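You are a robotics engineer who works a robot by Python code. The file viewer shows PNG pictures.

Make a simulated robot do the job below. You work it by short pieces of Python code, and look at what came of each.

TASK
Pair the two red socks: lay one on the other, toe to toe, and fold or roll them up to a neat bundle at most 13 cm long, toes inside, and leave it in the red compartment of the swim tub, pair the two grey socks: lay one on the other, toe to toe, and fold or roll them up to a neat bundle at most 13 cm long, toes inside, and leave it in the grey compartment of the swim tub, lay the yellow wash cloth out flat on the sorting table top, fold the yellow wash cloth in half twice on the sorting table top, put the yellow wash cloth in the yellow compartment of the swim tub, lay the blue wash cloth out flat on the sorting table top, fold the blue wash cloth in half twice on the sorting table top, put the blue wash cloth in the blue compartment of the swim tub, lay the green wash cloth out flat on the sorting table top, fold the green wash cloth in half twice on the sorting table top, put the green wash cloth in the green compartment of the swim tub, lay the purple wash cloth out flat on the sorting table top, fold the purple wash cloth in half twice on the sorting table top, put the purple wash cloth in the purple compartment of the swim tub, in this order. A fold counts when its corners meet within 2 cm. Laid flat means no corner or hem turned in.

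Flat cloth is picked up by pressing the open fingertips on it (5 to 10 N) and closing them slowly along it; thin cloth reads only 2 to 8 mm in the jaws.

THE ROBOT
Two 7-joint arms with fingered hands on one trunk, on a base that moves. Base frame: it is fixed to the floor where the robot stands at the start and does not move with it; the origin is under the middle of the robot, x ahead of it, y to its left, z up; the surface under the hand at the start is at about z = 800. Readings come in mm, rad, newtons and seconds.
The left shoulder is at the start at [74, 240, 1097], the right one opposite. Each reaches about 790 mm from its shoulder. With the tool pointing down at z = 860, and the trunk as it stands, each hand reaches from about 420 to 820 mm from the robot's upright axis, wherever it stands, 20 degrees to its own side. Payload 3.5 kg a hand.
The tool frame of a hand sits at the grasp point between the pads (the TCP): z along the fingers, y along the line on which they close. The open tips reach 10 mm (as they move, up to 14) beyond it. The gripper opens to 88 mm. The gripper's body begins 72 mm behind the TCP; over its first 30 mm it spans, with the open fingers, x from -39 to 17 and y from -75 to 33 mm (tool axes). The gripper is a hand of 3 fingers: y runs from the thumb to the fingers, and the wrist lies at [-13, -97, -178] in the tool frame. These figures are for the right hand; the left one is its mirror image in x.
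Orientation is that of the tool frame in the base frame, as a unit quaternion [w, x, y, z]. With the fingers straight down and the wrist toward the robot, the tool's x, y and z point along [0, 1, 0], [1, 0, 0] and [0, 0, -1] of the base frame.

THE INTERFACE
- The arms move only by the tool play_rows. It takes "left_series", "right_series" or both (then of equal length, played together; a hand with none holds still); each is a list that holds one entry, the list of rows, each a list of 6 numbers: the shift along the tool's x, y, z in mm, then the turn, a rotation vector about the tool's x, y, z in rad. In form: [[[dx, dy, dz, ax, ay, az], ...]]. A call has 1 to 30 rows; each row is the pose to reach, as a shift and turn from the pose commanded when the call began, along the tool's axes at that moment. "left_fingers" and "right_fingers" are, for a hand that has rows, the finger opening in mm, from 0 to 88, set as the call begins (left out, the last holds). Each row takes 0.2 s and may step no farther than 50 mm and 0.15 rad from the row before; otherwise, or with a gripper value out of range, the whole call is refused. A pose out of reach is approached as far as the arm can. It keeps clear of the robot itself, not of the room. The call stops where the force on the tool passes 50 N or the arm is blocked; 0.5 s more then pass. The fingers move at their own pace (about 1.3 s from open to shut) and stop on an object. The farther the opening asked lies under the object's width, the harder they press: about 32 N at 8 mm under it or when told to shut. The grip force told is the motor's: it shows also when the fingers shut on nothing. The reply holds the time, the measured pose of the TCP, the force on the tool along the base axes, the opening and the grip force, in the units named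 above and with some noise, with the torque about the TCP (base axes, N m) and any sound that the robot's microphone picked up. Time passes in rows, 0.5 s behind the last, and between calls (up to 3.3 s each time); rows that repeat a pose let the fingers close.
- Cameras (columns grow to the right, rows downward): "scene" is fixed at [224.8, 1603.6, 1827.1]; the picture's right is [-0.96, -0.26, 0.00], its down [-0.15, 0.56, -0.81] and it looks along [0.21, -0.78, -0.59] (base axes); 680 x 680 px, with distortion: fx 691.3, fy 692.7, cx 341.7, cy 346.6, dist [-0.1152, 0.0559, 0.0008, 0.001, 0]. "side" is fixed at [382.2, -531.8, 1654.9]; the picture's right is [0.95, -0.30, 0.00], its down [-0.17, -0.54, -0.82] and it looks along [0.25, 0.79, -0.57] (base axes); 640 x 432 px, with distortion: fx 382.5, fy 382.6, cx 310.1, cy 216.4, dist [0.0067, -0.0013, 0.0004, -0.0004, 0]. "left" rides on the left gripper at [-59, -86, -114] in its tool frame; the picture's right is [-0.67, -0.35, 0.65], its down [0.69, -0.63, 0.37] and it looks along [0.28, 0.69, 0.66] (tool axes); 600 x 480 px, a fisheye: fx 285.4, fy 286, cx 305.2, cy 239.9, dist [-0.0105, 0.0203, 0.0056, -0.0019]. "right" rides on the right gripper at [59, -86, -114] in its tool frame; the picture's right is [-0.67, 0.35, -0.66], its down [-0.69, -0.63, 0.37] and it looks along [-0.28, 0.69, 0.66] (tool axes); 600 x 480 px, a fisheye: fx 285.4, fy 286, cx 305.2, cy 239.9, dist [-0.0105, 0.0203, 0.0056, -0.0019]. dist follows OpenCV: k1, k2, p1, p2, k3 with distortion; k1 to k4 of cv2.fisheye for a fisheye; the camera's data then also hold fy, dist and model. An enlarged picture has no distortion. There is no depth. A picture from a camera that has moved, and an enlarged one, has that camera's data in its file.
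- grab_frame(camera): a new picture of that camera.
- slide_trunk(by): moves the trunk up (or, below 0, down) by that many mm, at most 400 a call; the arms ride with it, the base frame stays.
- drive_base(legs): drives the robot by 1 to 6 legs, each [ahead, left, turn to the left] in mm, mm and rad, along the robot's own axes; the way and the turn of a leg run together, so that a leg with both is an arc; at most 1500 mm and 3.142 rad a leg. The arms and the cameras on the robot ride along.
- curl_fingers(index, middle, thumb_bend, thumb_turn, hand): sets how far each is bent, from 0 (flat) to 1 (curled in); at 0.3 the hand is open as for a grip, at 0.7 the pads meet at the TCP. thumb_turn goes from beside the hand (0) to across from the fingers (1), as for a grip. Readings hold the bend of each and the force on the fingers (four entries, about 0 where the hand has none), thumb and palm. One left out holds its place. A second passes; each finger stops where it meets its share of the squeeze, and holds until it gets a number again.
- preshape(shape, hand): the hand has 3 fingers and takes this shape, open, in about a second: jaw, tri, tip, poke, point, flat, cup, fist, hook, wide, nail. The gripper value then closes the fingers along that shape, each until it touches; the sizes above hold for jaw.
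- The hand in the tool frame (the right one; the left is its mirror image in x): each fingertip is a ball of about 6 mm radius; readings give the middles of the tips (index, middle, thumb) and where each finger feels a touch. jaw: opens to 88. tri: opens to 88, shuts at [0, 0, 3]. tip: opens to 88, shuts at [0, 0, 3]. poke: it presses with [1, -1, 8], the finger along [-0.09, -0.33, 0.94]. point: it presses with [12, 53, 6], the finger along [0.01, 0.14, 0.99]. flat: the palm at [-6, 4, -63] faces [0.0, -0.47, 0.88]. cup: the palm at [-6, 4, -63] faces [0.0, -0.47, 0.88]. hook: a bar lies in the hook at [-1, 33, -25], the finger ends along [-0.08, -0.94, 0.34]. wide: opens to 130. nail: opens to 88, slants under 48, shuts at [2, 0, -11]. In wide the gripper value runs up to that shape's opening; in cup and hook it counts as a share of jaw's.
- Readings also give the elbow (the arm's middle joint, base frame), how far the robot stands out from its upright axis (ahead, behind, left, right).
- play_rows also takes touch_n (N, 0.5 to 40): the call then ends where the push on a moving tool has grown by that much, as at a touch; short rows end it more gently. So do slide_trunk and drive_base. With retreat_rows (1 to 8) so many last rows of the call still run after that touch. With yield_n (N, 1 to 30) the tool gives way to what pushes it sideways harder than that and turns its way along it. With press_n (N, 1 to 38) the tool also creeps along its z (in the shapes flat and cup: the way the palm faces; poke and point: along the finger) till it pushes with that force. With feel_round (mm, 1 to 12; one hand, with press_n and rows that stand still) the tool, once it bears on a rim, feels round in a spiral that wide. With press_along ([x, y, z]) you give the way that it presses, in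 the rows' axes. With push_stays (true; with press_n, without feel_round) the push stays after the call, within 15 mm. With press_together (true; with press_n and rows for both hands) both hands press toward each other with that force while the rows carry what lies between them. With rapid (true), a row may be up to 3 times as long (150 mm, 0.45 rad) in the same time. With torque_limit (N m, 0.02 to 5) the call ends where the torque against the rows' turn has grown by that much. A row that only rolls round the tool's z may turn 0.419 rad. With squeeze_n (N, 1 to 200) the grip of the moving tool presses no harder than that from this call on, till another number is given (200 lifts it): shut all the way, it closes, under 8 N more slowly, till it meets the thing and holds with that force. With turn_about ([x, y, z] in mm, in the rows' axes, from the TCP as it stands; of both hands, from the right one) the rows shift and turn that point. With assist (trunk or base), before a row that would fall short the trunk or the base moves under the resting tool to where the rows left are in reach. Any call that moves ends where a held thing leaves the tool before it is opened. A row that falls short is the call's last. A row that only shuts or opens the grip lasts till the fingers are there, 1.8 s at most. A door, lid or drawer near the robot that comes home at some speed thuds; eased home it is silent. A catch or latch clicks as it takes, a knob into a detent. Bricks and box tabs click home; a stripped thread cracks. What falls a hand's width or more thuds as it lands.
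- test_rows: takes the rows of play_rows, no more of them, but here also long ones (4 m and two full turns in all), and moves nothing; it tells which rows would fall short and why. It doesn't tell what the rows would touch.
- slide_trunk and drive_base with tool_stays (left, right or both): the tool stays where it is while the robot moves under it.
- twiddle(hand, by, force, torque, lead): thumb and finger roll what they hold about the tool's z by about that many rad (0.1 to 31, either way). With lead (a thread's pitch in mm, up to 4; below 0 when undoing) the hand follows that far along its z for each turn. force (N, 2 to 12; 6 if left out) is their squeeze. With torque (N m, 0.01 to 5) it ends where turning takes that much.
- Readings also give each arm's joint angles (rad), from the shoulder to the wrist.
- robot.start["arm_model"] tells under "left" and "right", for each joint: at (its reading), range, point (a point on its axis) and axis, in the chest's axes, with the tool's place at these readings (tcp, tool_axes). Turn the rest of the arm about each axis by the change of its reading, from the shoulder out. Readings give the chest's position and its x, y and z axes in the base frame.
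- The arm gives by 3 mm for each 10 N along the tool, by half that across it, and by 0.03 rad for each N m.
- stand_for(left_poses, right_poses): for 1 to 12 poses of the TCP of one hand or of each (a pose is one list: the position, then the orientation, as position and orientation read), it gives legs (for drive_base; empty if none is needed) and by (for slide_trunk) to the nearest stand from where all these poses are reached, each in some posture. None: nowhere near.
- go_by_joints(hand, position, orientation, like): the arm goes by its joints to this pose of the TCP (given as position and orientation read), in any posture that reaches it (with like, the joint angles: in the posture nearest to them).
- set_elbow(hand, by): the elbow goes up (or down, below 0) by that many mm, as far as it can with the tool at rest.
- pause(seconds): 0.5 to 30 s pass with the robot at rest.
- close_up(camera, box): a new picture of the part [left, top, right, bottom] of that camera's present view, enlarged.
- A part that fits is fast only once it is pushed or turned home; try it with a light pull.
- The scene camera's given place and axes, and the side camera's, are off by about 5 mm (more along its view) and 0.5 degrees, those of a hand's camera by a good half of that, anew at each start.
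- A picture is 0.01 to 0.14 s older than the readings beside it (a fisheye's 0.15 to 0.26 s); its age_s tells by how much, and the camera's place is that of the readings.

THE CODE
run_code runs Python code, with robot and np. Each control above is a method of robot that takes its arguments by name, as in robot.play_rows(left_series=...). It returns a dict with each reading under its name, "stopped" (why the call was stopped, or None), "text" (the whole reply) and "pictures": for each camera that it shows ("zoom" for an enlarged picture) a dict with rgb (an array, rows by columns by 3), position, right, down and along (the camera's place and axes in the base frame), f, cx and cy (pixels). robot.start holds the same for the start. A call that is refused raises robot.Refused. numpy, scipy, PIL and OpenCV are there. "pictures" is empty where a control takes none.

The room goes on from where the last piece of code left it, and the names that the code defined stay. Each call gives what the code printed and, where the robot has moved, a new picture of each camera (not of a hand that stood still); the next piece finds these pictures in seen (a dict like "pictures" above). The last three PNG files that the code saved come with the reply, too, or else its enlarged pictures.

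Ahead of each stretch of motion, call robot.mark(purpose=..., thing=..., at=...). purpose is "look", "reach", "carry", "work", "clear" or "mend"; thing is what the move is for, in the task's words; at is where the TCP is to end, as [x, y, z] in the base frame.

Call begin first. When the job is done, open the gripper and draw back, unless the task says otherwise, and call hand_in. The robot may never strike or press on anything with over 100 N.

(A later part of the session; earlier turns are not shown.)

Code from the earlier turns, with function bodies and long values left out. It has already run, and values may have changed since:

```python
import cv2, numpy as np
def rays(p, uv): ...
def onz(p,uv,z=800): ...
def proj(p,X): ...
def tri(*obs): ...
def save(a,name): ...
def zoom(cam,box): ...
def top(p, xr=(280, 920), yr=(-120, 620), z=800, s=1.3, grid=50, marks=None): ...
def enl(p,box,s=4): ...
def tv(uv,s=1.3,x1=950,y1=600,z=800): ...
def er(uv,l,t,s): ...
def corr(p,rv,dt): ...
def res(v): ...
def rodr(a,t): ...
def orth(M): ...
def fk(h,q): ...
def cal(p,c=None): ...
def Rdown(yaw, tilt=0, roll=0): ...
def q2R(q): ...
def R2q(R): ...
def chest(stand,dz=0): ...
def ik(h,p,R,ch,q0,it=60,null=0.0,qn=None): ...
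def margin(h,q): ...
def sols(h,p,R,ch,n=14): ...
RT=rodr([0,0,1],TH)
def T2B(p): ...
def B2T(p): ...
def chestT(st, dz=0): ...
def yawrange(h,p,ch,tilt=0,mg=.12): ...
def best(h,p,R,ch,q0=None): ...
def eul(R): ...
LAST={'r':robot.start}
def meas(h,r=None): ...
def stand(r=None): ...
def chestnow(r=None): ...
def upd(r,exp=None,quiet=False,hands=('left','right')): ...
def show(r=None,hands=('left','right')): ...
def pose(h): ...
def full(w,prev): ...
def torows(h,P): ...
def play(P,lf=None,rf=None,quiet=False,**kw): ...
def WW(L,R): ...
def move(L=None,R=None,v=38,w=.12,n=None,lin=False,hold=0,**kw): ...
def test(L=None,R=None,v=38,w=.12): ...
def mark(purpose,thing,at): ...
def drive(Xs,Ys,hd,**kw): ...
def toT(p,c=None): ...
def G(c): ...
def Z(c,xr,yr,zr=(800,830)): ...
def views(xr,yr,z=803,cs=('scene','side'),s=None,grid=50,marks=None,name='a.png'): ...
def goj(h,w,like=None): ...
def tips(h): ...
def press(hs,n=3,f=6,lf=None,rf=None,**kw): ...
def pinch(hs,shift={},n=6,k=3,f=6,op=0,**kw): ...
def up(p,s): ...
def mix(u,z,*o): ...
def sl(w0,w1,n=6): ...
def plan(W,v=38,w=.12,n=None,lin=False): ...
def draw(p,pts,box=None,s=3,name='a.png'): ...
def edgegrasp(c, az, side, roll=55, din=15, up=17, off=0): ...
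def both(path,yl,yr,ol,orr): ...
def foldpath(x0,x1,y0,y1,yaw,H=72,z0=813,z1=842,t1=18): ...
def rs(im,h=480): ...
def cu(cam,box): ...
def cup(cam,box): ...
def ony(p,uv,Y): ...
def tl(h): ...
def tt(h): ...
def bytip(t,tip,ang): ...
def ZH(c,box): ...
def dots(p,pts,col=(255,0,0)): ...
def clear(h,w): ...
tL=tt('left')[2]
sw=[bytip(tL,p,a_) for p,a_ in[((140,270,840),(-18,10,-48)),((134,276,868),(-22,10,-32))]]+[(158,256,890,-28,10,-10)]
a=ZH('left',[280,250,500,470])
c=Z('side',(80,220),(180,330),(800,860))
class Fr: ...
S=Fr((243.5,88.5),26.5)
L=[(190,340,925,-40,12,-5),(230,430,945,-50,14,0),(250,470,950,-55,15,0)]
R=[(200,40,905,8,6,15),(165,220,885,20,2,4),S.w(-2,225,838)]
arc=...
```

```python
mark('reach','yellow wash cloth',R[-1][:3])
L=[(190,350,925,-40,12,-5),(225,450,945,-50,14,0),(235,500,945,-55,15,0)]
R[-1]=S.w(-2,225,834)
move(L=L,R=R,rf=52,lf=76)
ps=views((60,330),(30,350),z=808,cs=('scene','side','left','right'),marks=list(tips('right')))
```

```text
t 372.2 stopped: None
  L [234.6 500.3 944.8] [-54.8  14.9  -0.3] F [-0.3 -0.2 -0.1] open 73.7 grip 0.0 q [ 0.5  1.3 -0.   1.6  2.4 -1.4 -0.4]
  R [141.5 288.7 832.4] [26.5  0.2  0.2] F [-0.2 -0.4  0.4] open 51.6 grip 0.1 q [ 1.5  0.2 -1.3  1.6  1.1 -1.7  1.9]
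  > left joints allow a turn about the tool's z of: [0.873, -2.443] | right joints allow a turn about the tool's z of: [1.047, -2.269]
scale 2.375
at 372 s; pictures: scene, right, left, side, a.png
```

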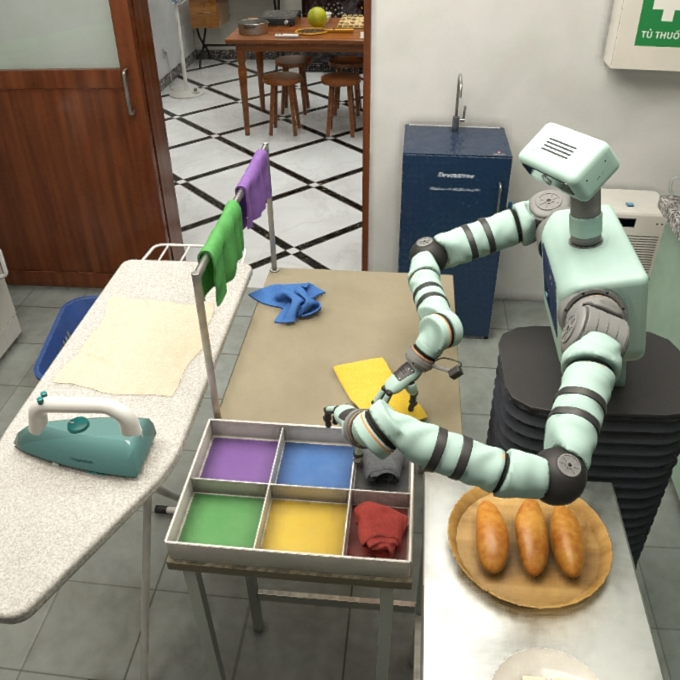

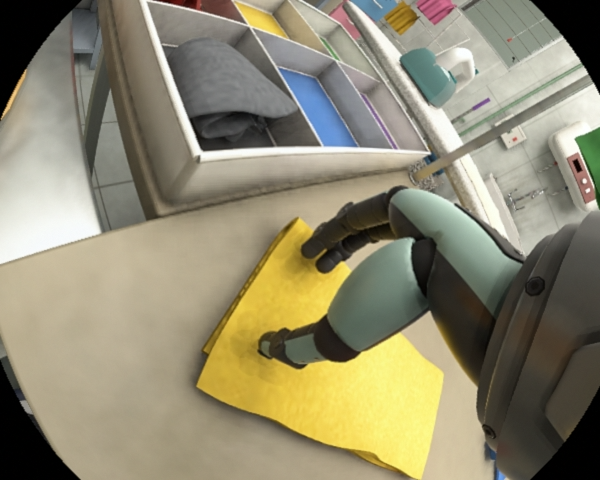

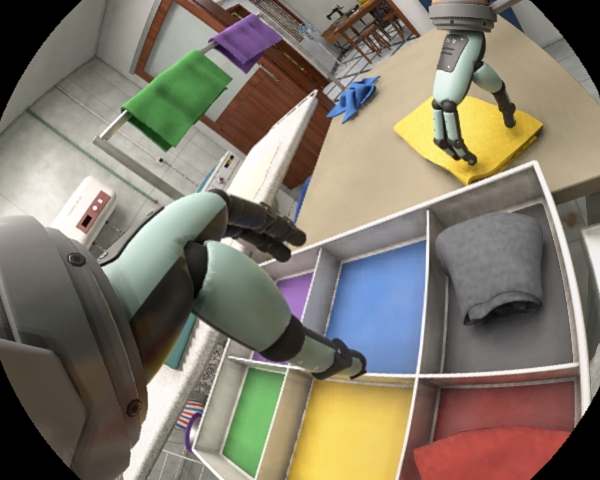

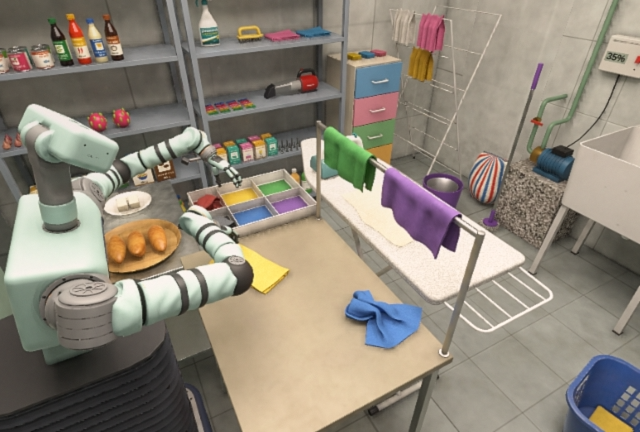

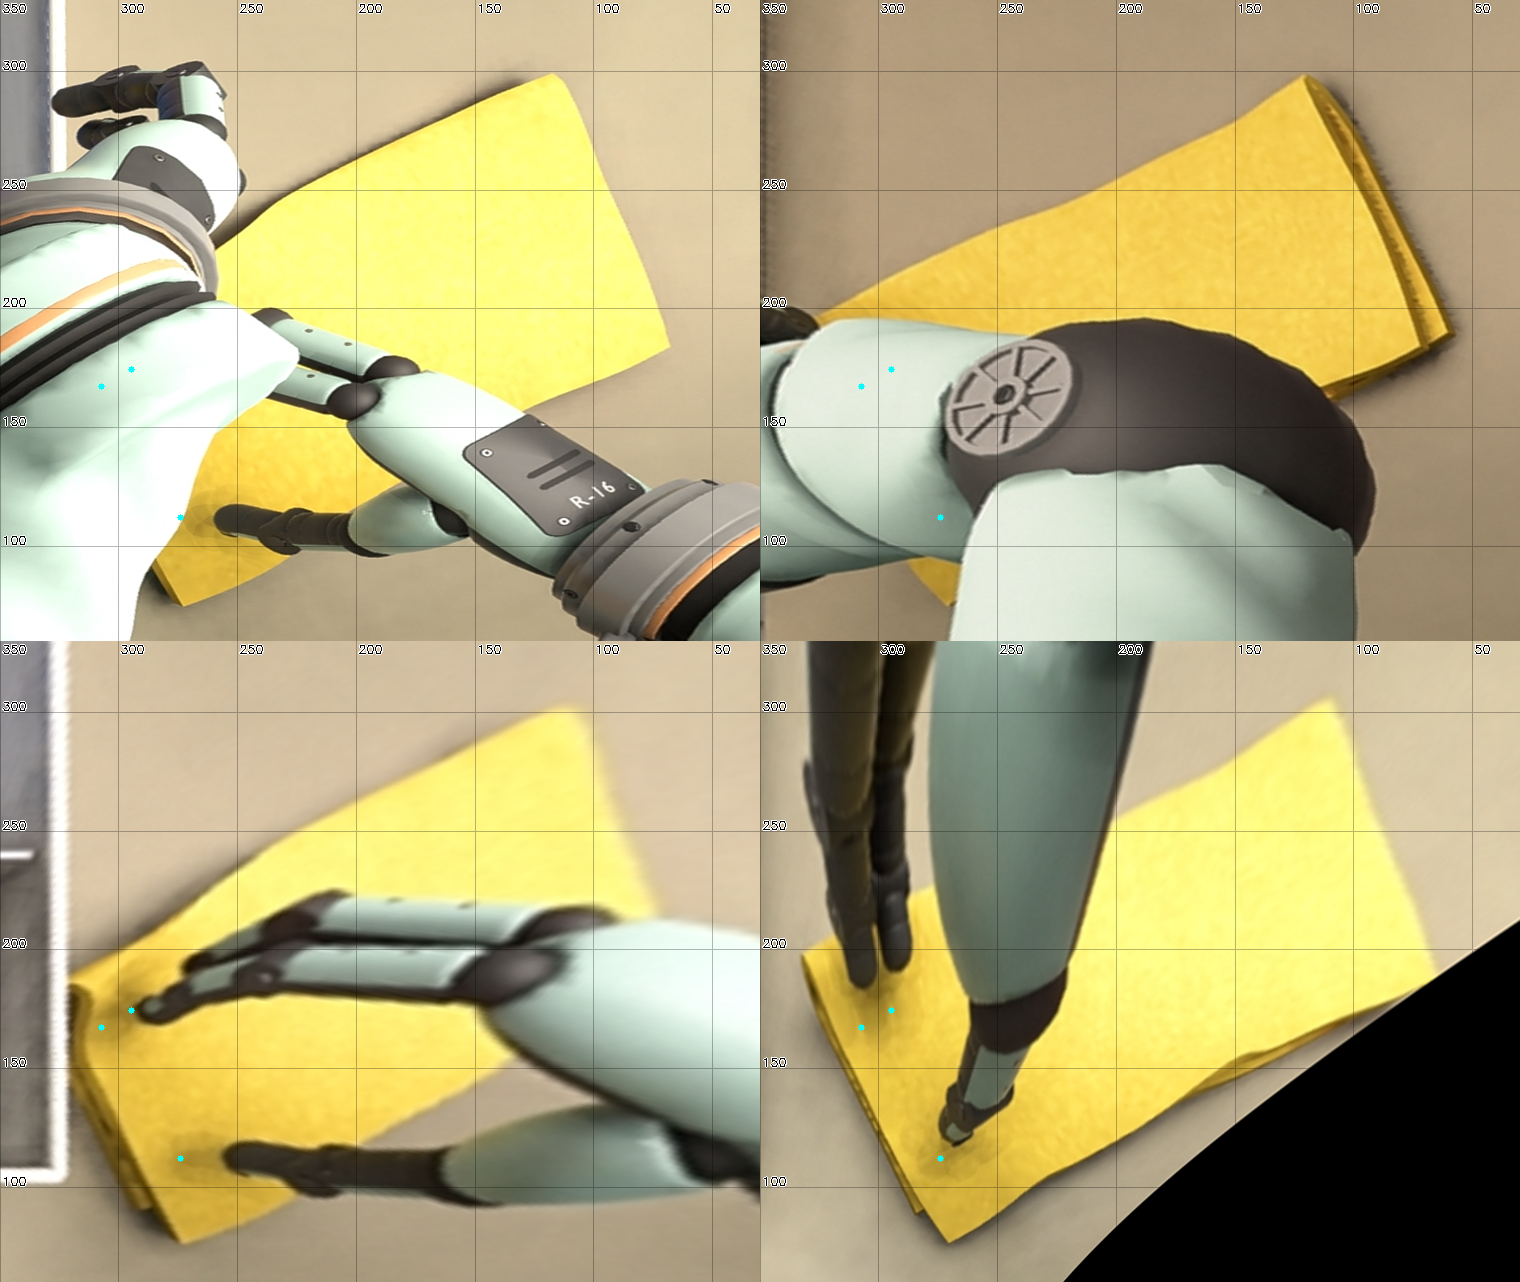

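```python
print(B2T(LAST['r']['left_elbow']))
move(R=[S.w(-2,225,819)],v=8,quiet=True)
press(['right'],n=4,f=8,quiet=True);print(meas('right')[0])
pinch(['right'],n=8,f=8,quiet=True)
mark('work','yellow wash cloth',S.w(9,52,864)[:3])
play({'right':np.array([S.w(-2,u,z,0,0,r_) for u,z,r_ in((225,815.5,0),(225,817,0),(225,819,0),(225,823,1),(224.5,830,3),(223,839,6))])},rf=0)
print(tt('right'))
a=ZH('left',[390,70,560,210]);b=ZH('right',[170,190,370,390])
save(np.concatenate([rs(a['rgb'],600),rs(b['rgb'],600)],1),'b.png')
ps=views((60,330),(30,350),z=808,cs=('scene','side'))
```

```text
[-119.3  632.3 1024.7]
[140.8 287.8 817.3]
t 379.3 stopped: None
  R [141.5 287.8 838.2] [26.5  0.2  5.7] F [-0.3  0.6 -0.2] open 0.0 grip 31.6 q [ 1.5  0.2 -1.3  1.7  1.1 -1.6  1.8]
  > right joints allow a turn about the tool's z of: [1.047, -2.269]
[[  5.   -0.6   2.9]
 [ -9.1  -1.2   3.3]
 [ -0.7 -11.8   1.8]]
scale 2.375
at 379 s; pictures: scene, right, side, b.png, a.png
```

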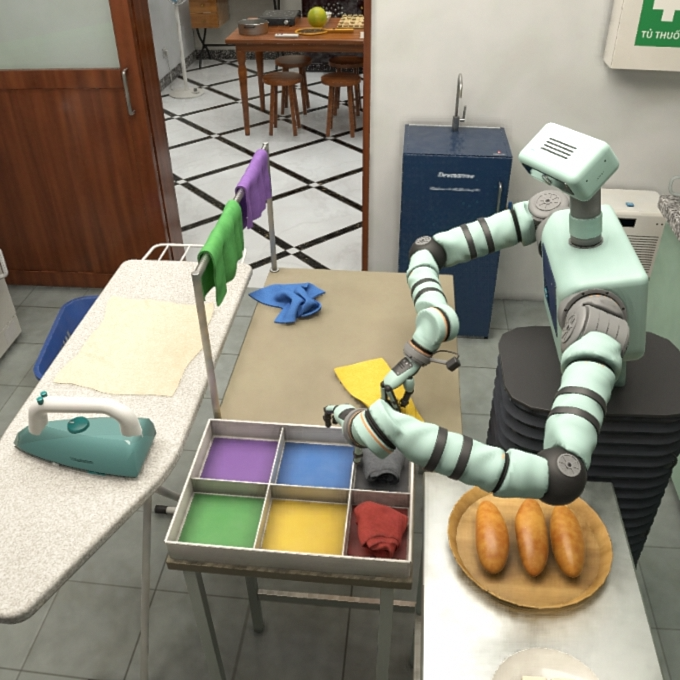

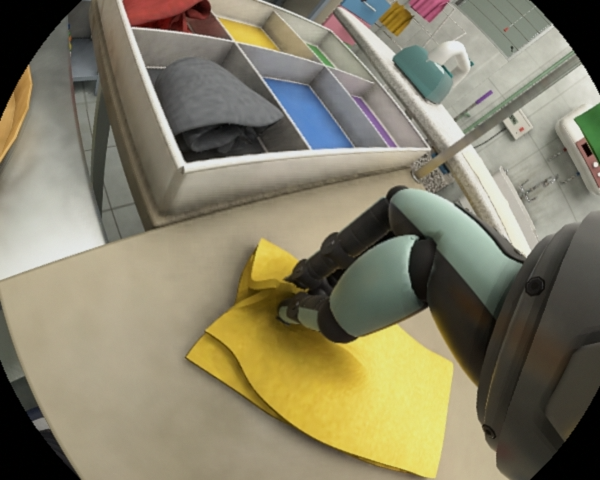

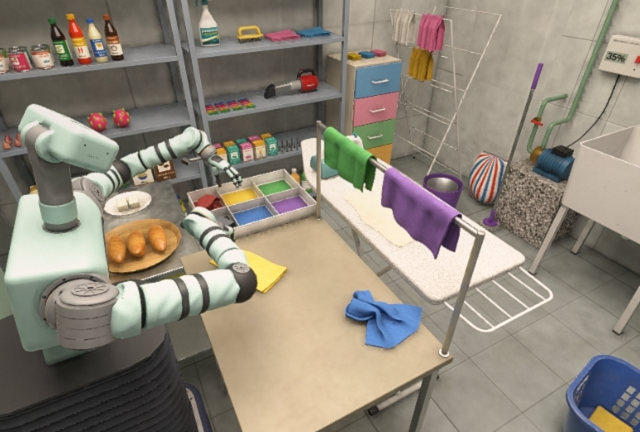

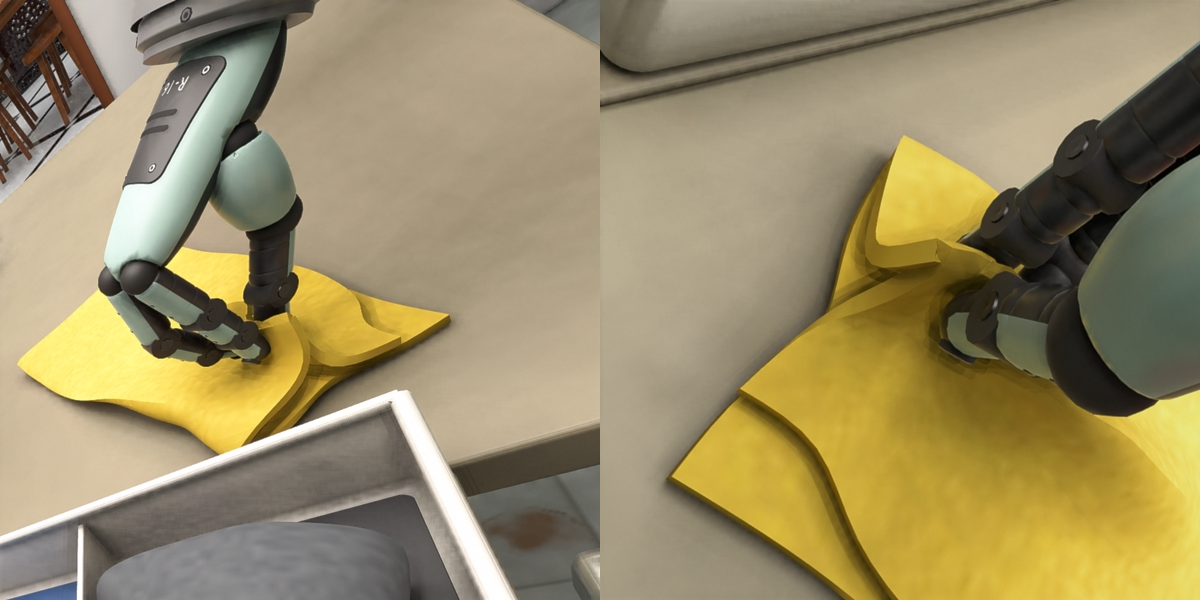

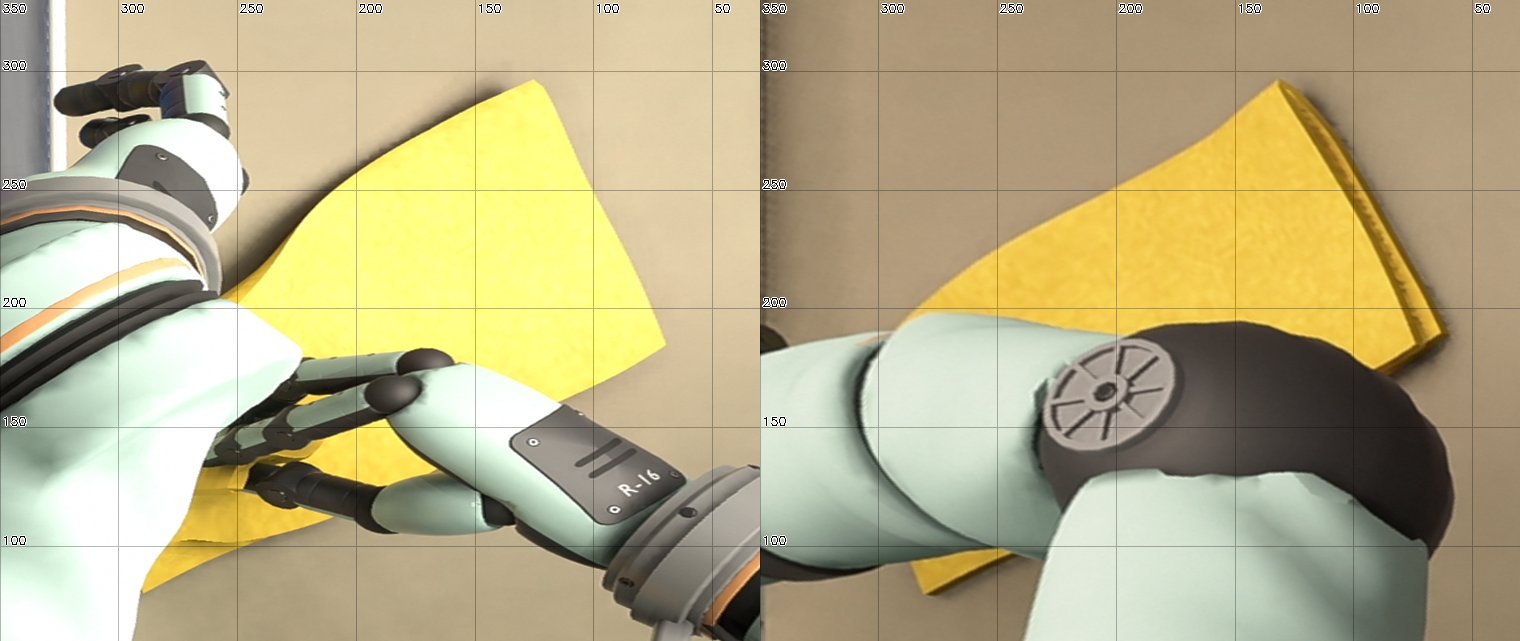

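```python
mark('mend','yellow wash cloth',S.w(-4,225,826)[:3])
play({'right':np.array([S.w(v,225,z,0,t,r_) for v,z,t,r_ in((-2,832,0,3),(-2,826,0,0),(-3,826,1,0),(-3,827,2,0),(-4,828,2,0),(-4,829,2,0))])},rf=62)
ps=views((60,330),(30,350),z=808,cs=('scene','side','left','right'),marks=list(tips('right')))
a=ZH('left',[390,70,560,210]);b=ZH('right',[160,190,380,410])
save(np.concatenate([rs(a['rgb'],600),rs(b['rgb'],600)],1),'b.png');print(tips('right'))
```

```text
t 380.7 stopped: None
  R [139.6 290.1 826.8] [26.7  2.1 -0.2] F [ 0.2 -0.3 -0.2] open 61.8 grip 0.0 q [ 1.5  0.2 -1.4  1.6  1.1 -1.7  1.9]
  > right joints allow a turn about the tool's z of: [0.873, -2.269]
scale 2.375
[[170.6 310.7 824. ]
 [177.  297.4 825. ]
 [105.8 273.  822.6]]
at 381 s; pictures: scene, right, side, a.png, b.png
```

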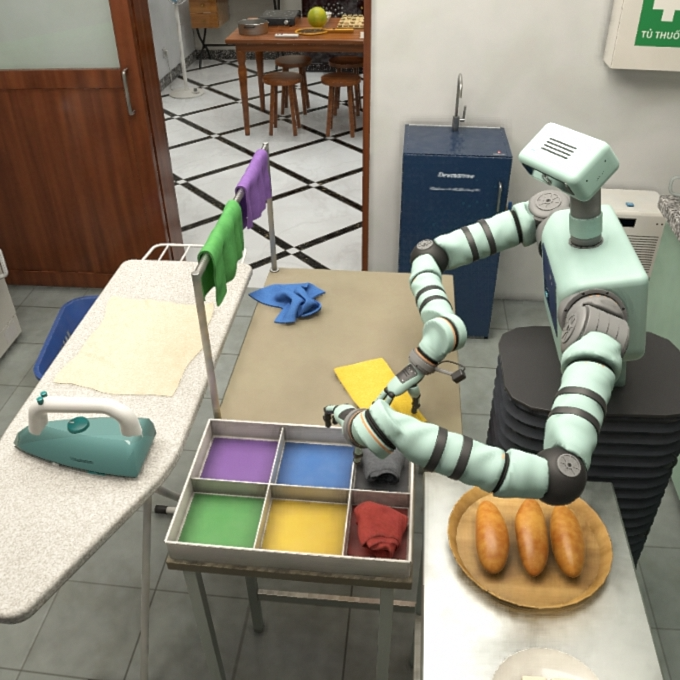

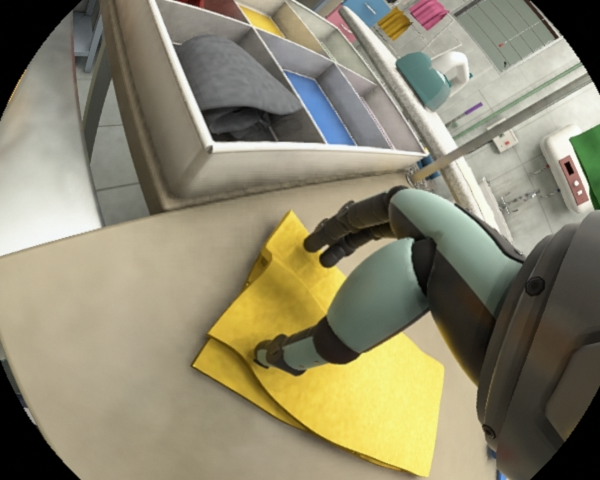

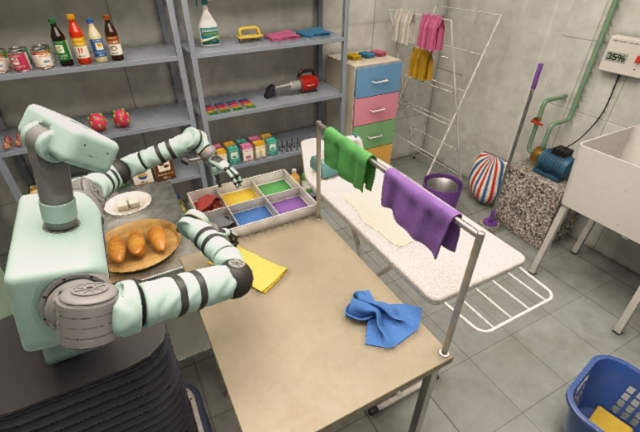

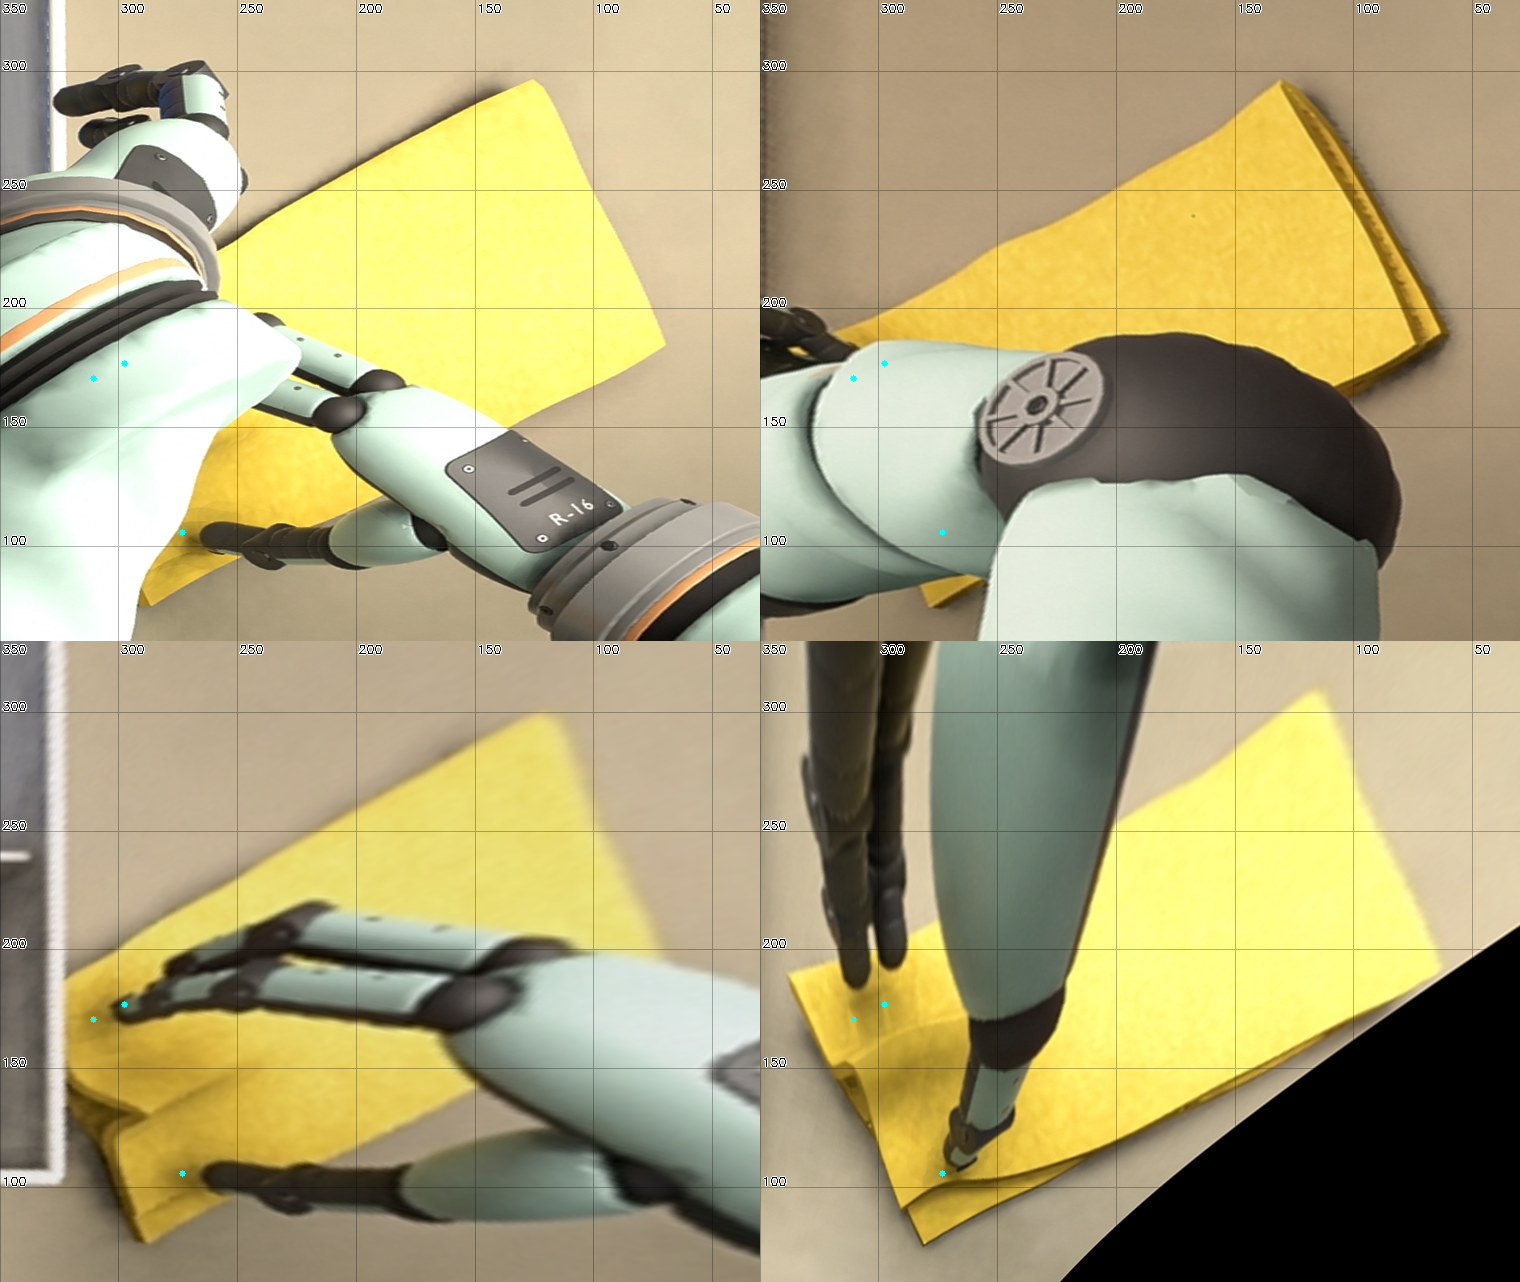

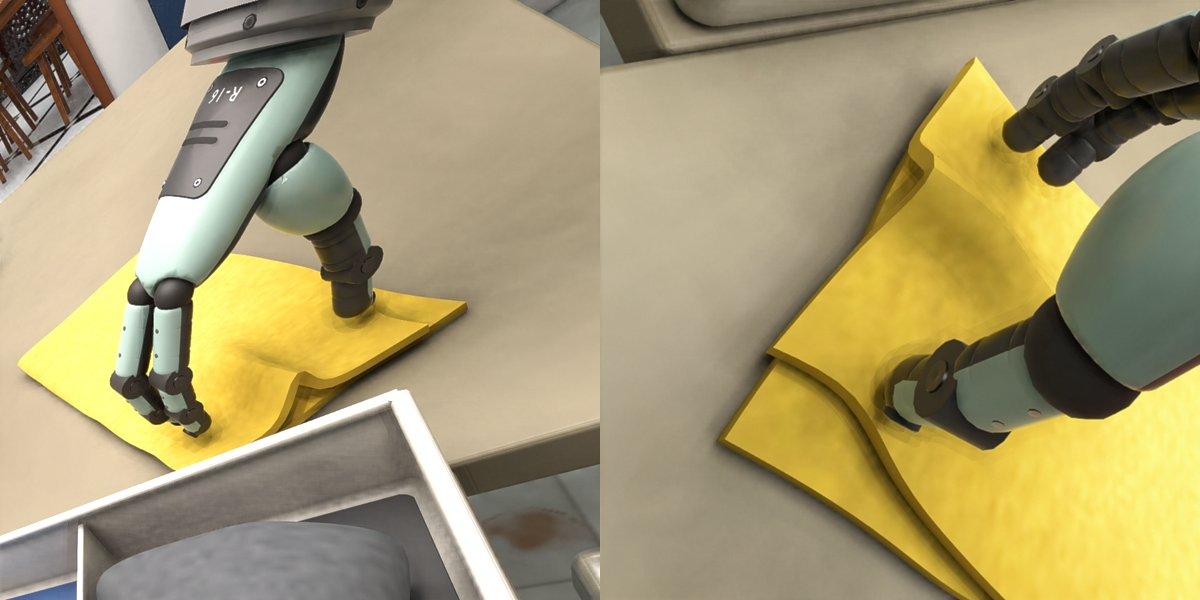

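```python
S=Fr((241.5,94),28)
move(R=[S.w(3,223,819,0,2.5,0)],v=8,quiet=True)
press(['right'],n=5,f=10);print(LAST['r']['right_finger forces'],tips('right'))
```

```text
t 383.0 stopped: None
  R [139.3 291.5 814.5] [28.   2.3  0.1] F [ 1.9  0.6 10.7] open 64.6 grip 0.0 q [ 1.5  0.1 -1.4  1.6  1.  -1.6  1.8]
  > right joints allow a turn about the tool's z of: [1.047, -2.269]
[0.0, 0.1, 0.1, 0.0, 0.0, 0.1] [[170.1 313.4 812.7]
 [177.1 301.3 812. ]
 [105.7 274.4 809.9]]
at 383 s; pictures: scene, right, side
```

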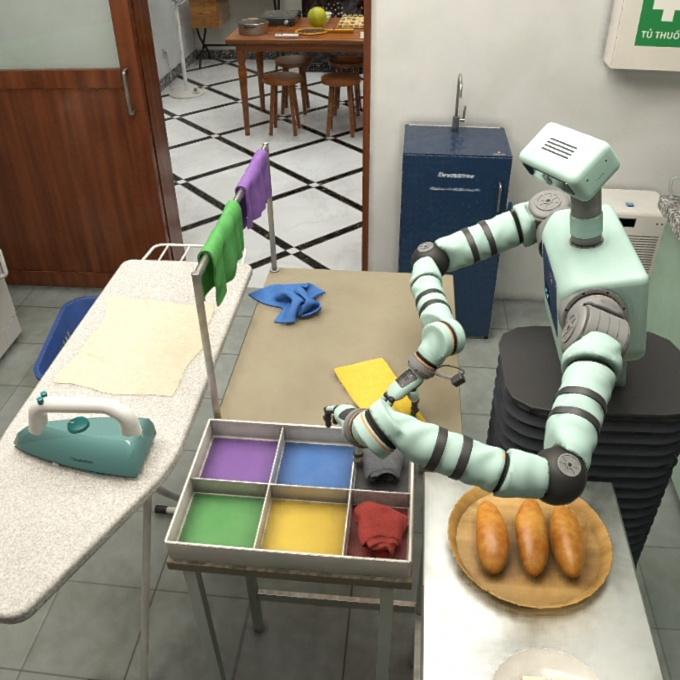

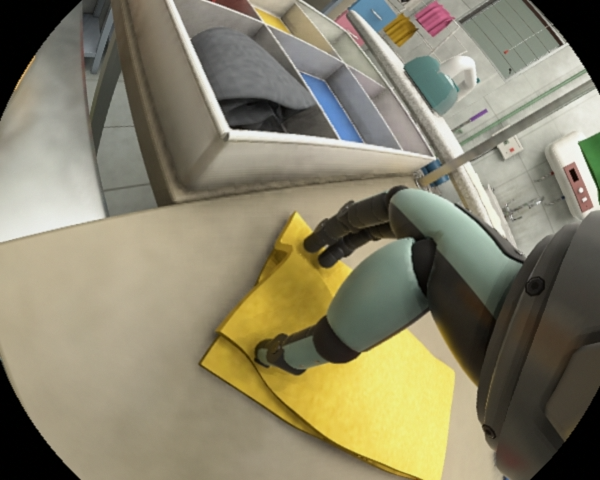

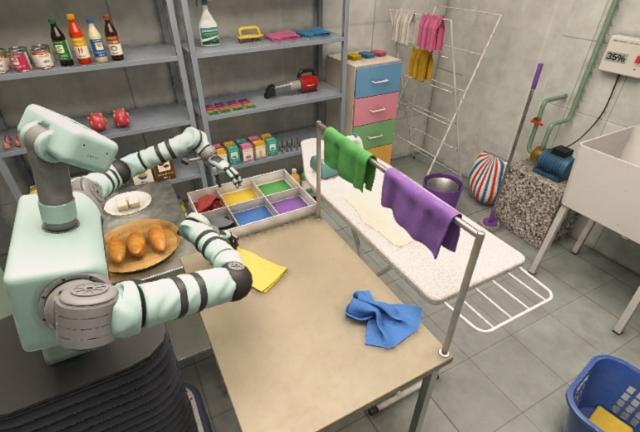

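```python
r=LAST['r'];M=RT.T@np.array(r['right_moment']);Rm=meas('right')[1];F=RT.T@np.array(r['right_ft_force']);print('M tool',np.round(M@Rm*1000),'F tool',F@Rm)
pinch(['right'],n=8,f=10)
print(tt('right'))
a=ZH('left',[390,70,560,210]);b=ZH('right',[160,190,380,410])
save(np.concatenate([rs(a['rgb'],600),rs(b['rgb'],600)],1),'b.png')
```

```text
M tool [332. -22.  -0.] F tool [ -0.4   2.4 -10.6]
t 385.1 stopped: None
  R [139.2 291.7 814.6] [28.2  2.4  0.1] F [ 0.2  0.5 12. ] open 19.0 grip 0.1 q [ 1.5  0.1 -1.4  1.6  1.  -1.6  1.8]
  > right joints allow a turn about the tool's z of: [1.047, -2.269]
[[  5.3   9.9   3.8]
 [ -9.1   7.7   3.5]
 [ -0.4 -26.7   3.1]]
at 386 s; pictures: scene, right, side, b.png
```

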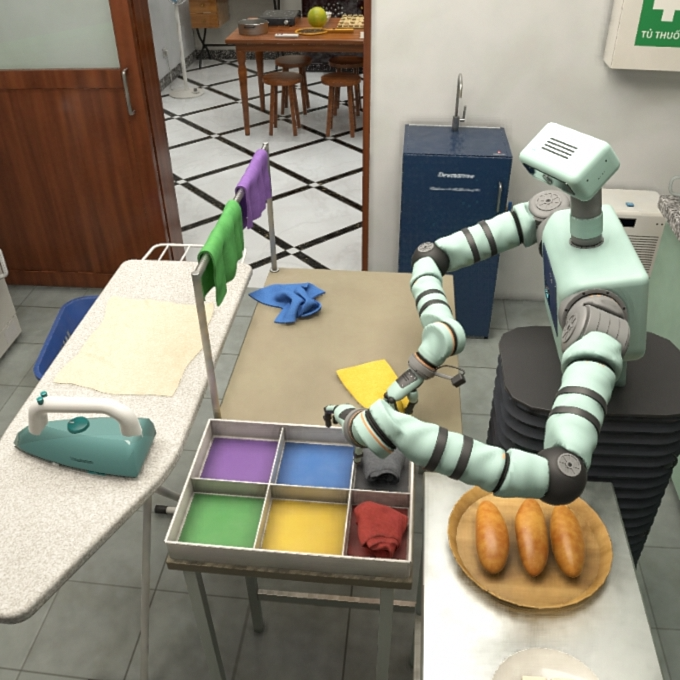

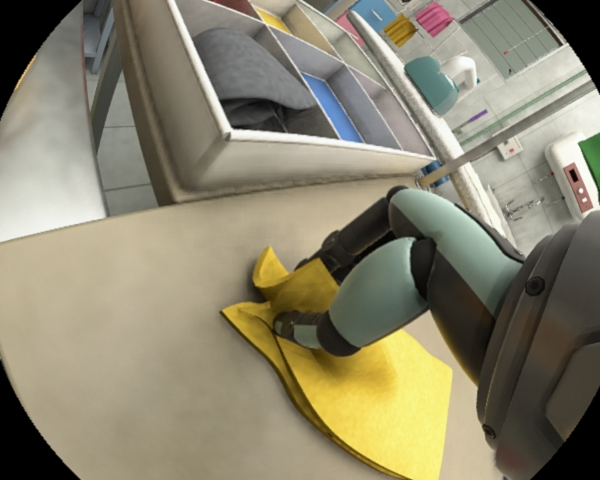

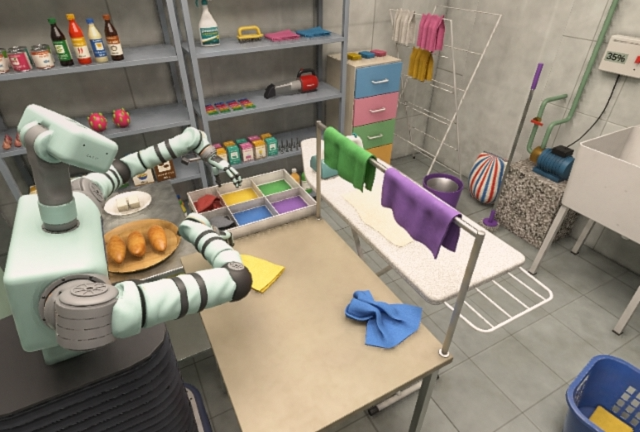

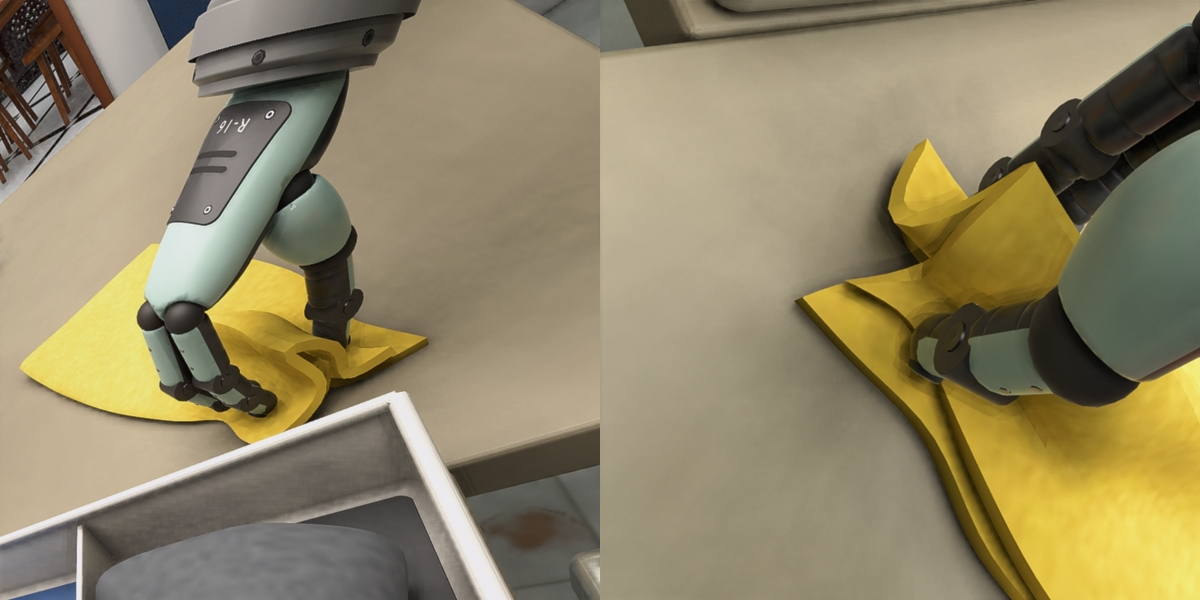

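```python
pinch(['right'],shift={'right':-12},n=5,k=3,f=7)
print(tt('right'))
v0=S.inv(pose('right'))[0];print(v0)
play({'right':np.array([S.w(v0+dv,u,z,0,t,r_) for dv,u,z,t,r_ in((0,223,815,2,0),(0,223,817,2,0),(1,223,820,1,0),(2,223,825,0,1),(4,222.5,832,0,3),(6,221,840,0,6))])},rf=0)
print(tt('right'))
a=ZH('left',[390,70,560,210]);b=ZH('right',[160,190,380,410])
save(np.concatenate([rs(a['rgb'],600),rs(b['rgb'],600)],1),'b.png')
ps=views((60,330),(30,350),z=808,cs=('scene','side'))
```

```text
t 387.4 stopped: None
  R [128.9 286.8 815.6] [28.2  2.7  0. ] F [ 0.4 -0.4  8.5] open 0.0 grip 32.1 q [ 1.5  0.2 -1.4  1.7  1.  -1.7  1.9]
  > right joints allow a turn about the tool's z of: [0.873, -2.443]
[[  4.9  -2.3   2.9]
 [-10.7  -1.2   3.4]
 [ -1.  -18.3   1.9]]
-8.839251262517784
t 389.1 stopped: None
  R [135.1 285.2 840.9] [28.1  0.3  6. ] F [ 0.8  0.9 -0.8] open 0.0 grip 32.0 q [ 1.5  0.2 -1.3  1.7  1.1 -1.6  1.8]
  > right joints allow a turn about the tool's z of: [0.873, -2.269]
[[  4.9  -2.3   2.9]
 [ -9.2  -0.7   3.9]
 [ -0.9 -17.9   1.9]]
scale 2.375
at 389 s; pictures: scene, right, side, b.png, a.png
```

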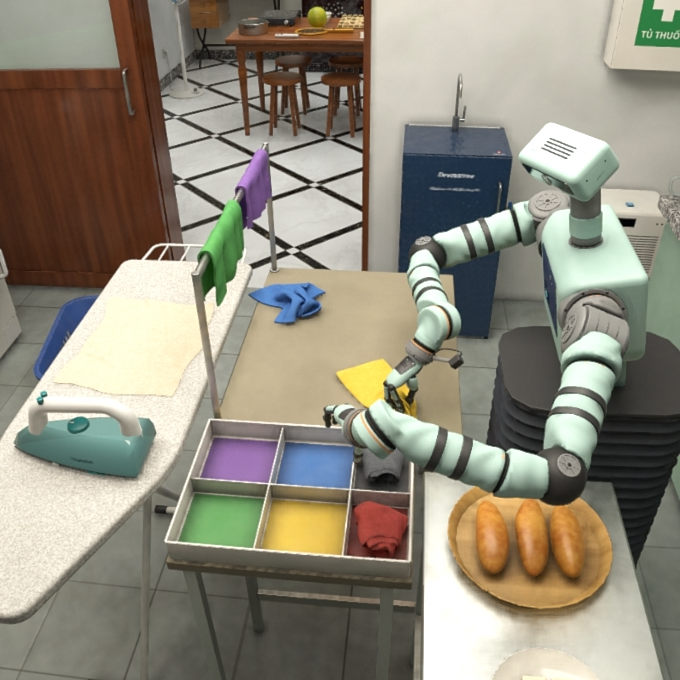

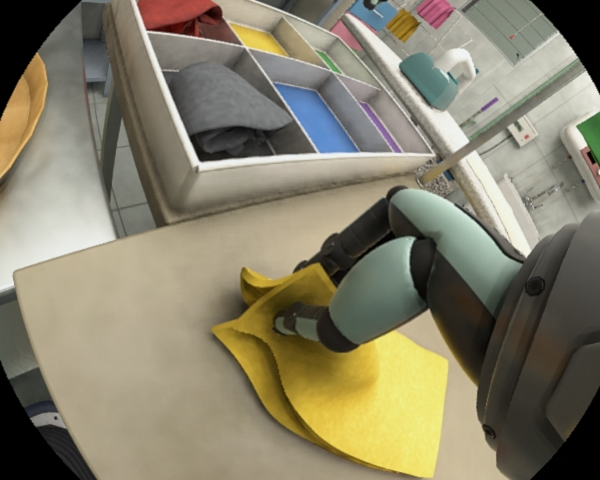

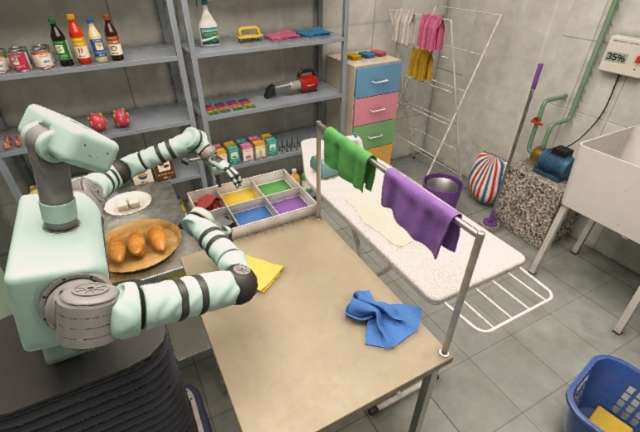

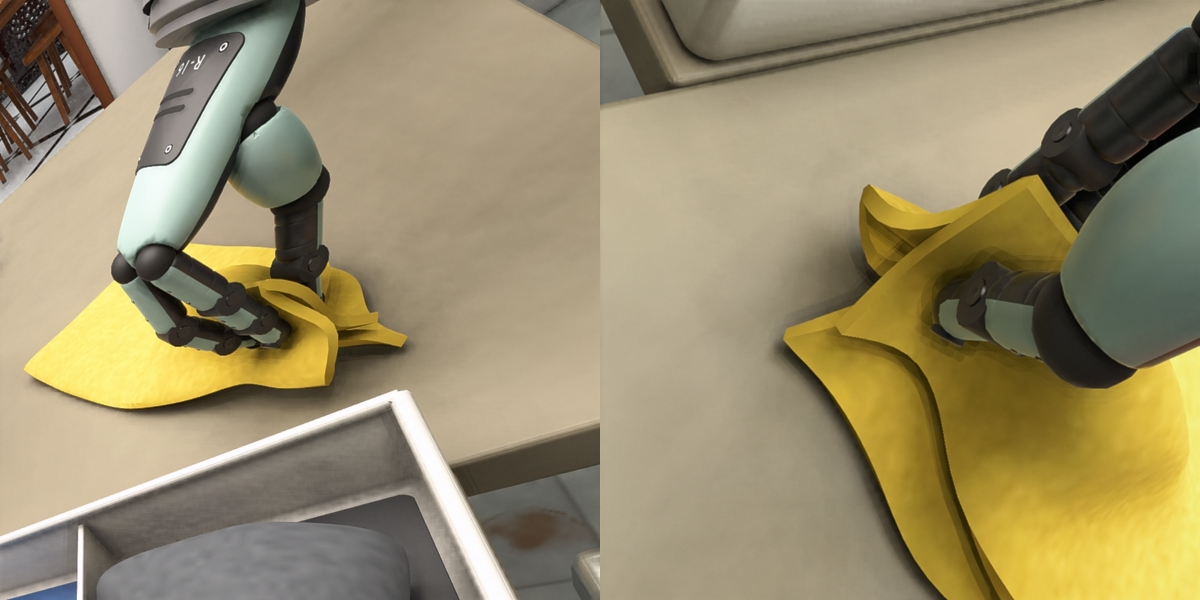

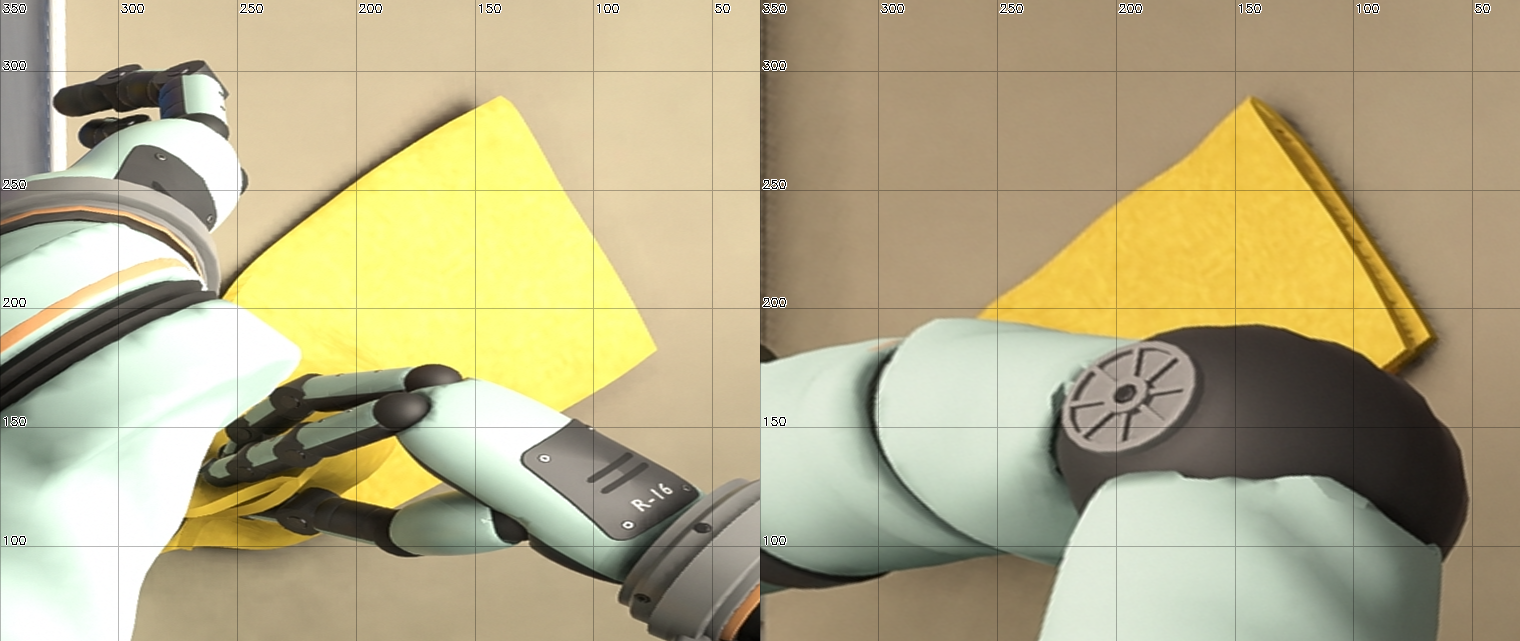

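```python
S=Fr((238,104),34.5)
print(S.inv(pose('right')))
mark('work','yellow wash cloth',S.w(14,55,864)[:3])
arc=[S.w(v,u,z,y_,0,r_) for v,u,z,y_,r_ in((16,198,868,-4,16),(15,170,891,-1,30),(14,133,897,0,44),(14,98,886,0,56),(14,78,868,0,64))]
move(R=arc,v=20,w=.1)
ps=views((120,330),(30,290),z=810,cs=('scene','side','left','right'))
a=ZH('left',[370,70,540,210]);b=ZH('right',[160,230,420,480])
save(np.concatenate([rs(a['rgb'],600),rs(b['rgb'],600)],1),'b.png')
```

```text
[ 17.8 207.6]
t 392.2 stopped: None
  R [204.7 177.5 866.3] [34.5  0.  64.2] F [-0.3 -0.4  1. ] open 0.0 grip 32.0 q [ 1.   0.6 -0.8  1.5  2.  -0.9  0.5]
  > right joints allow a turn about the tool's z of: [2.269, -1.396]
scale 2.923076923076923
at 393 s; pictures: scene, right, side, a.png, b.png
```

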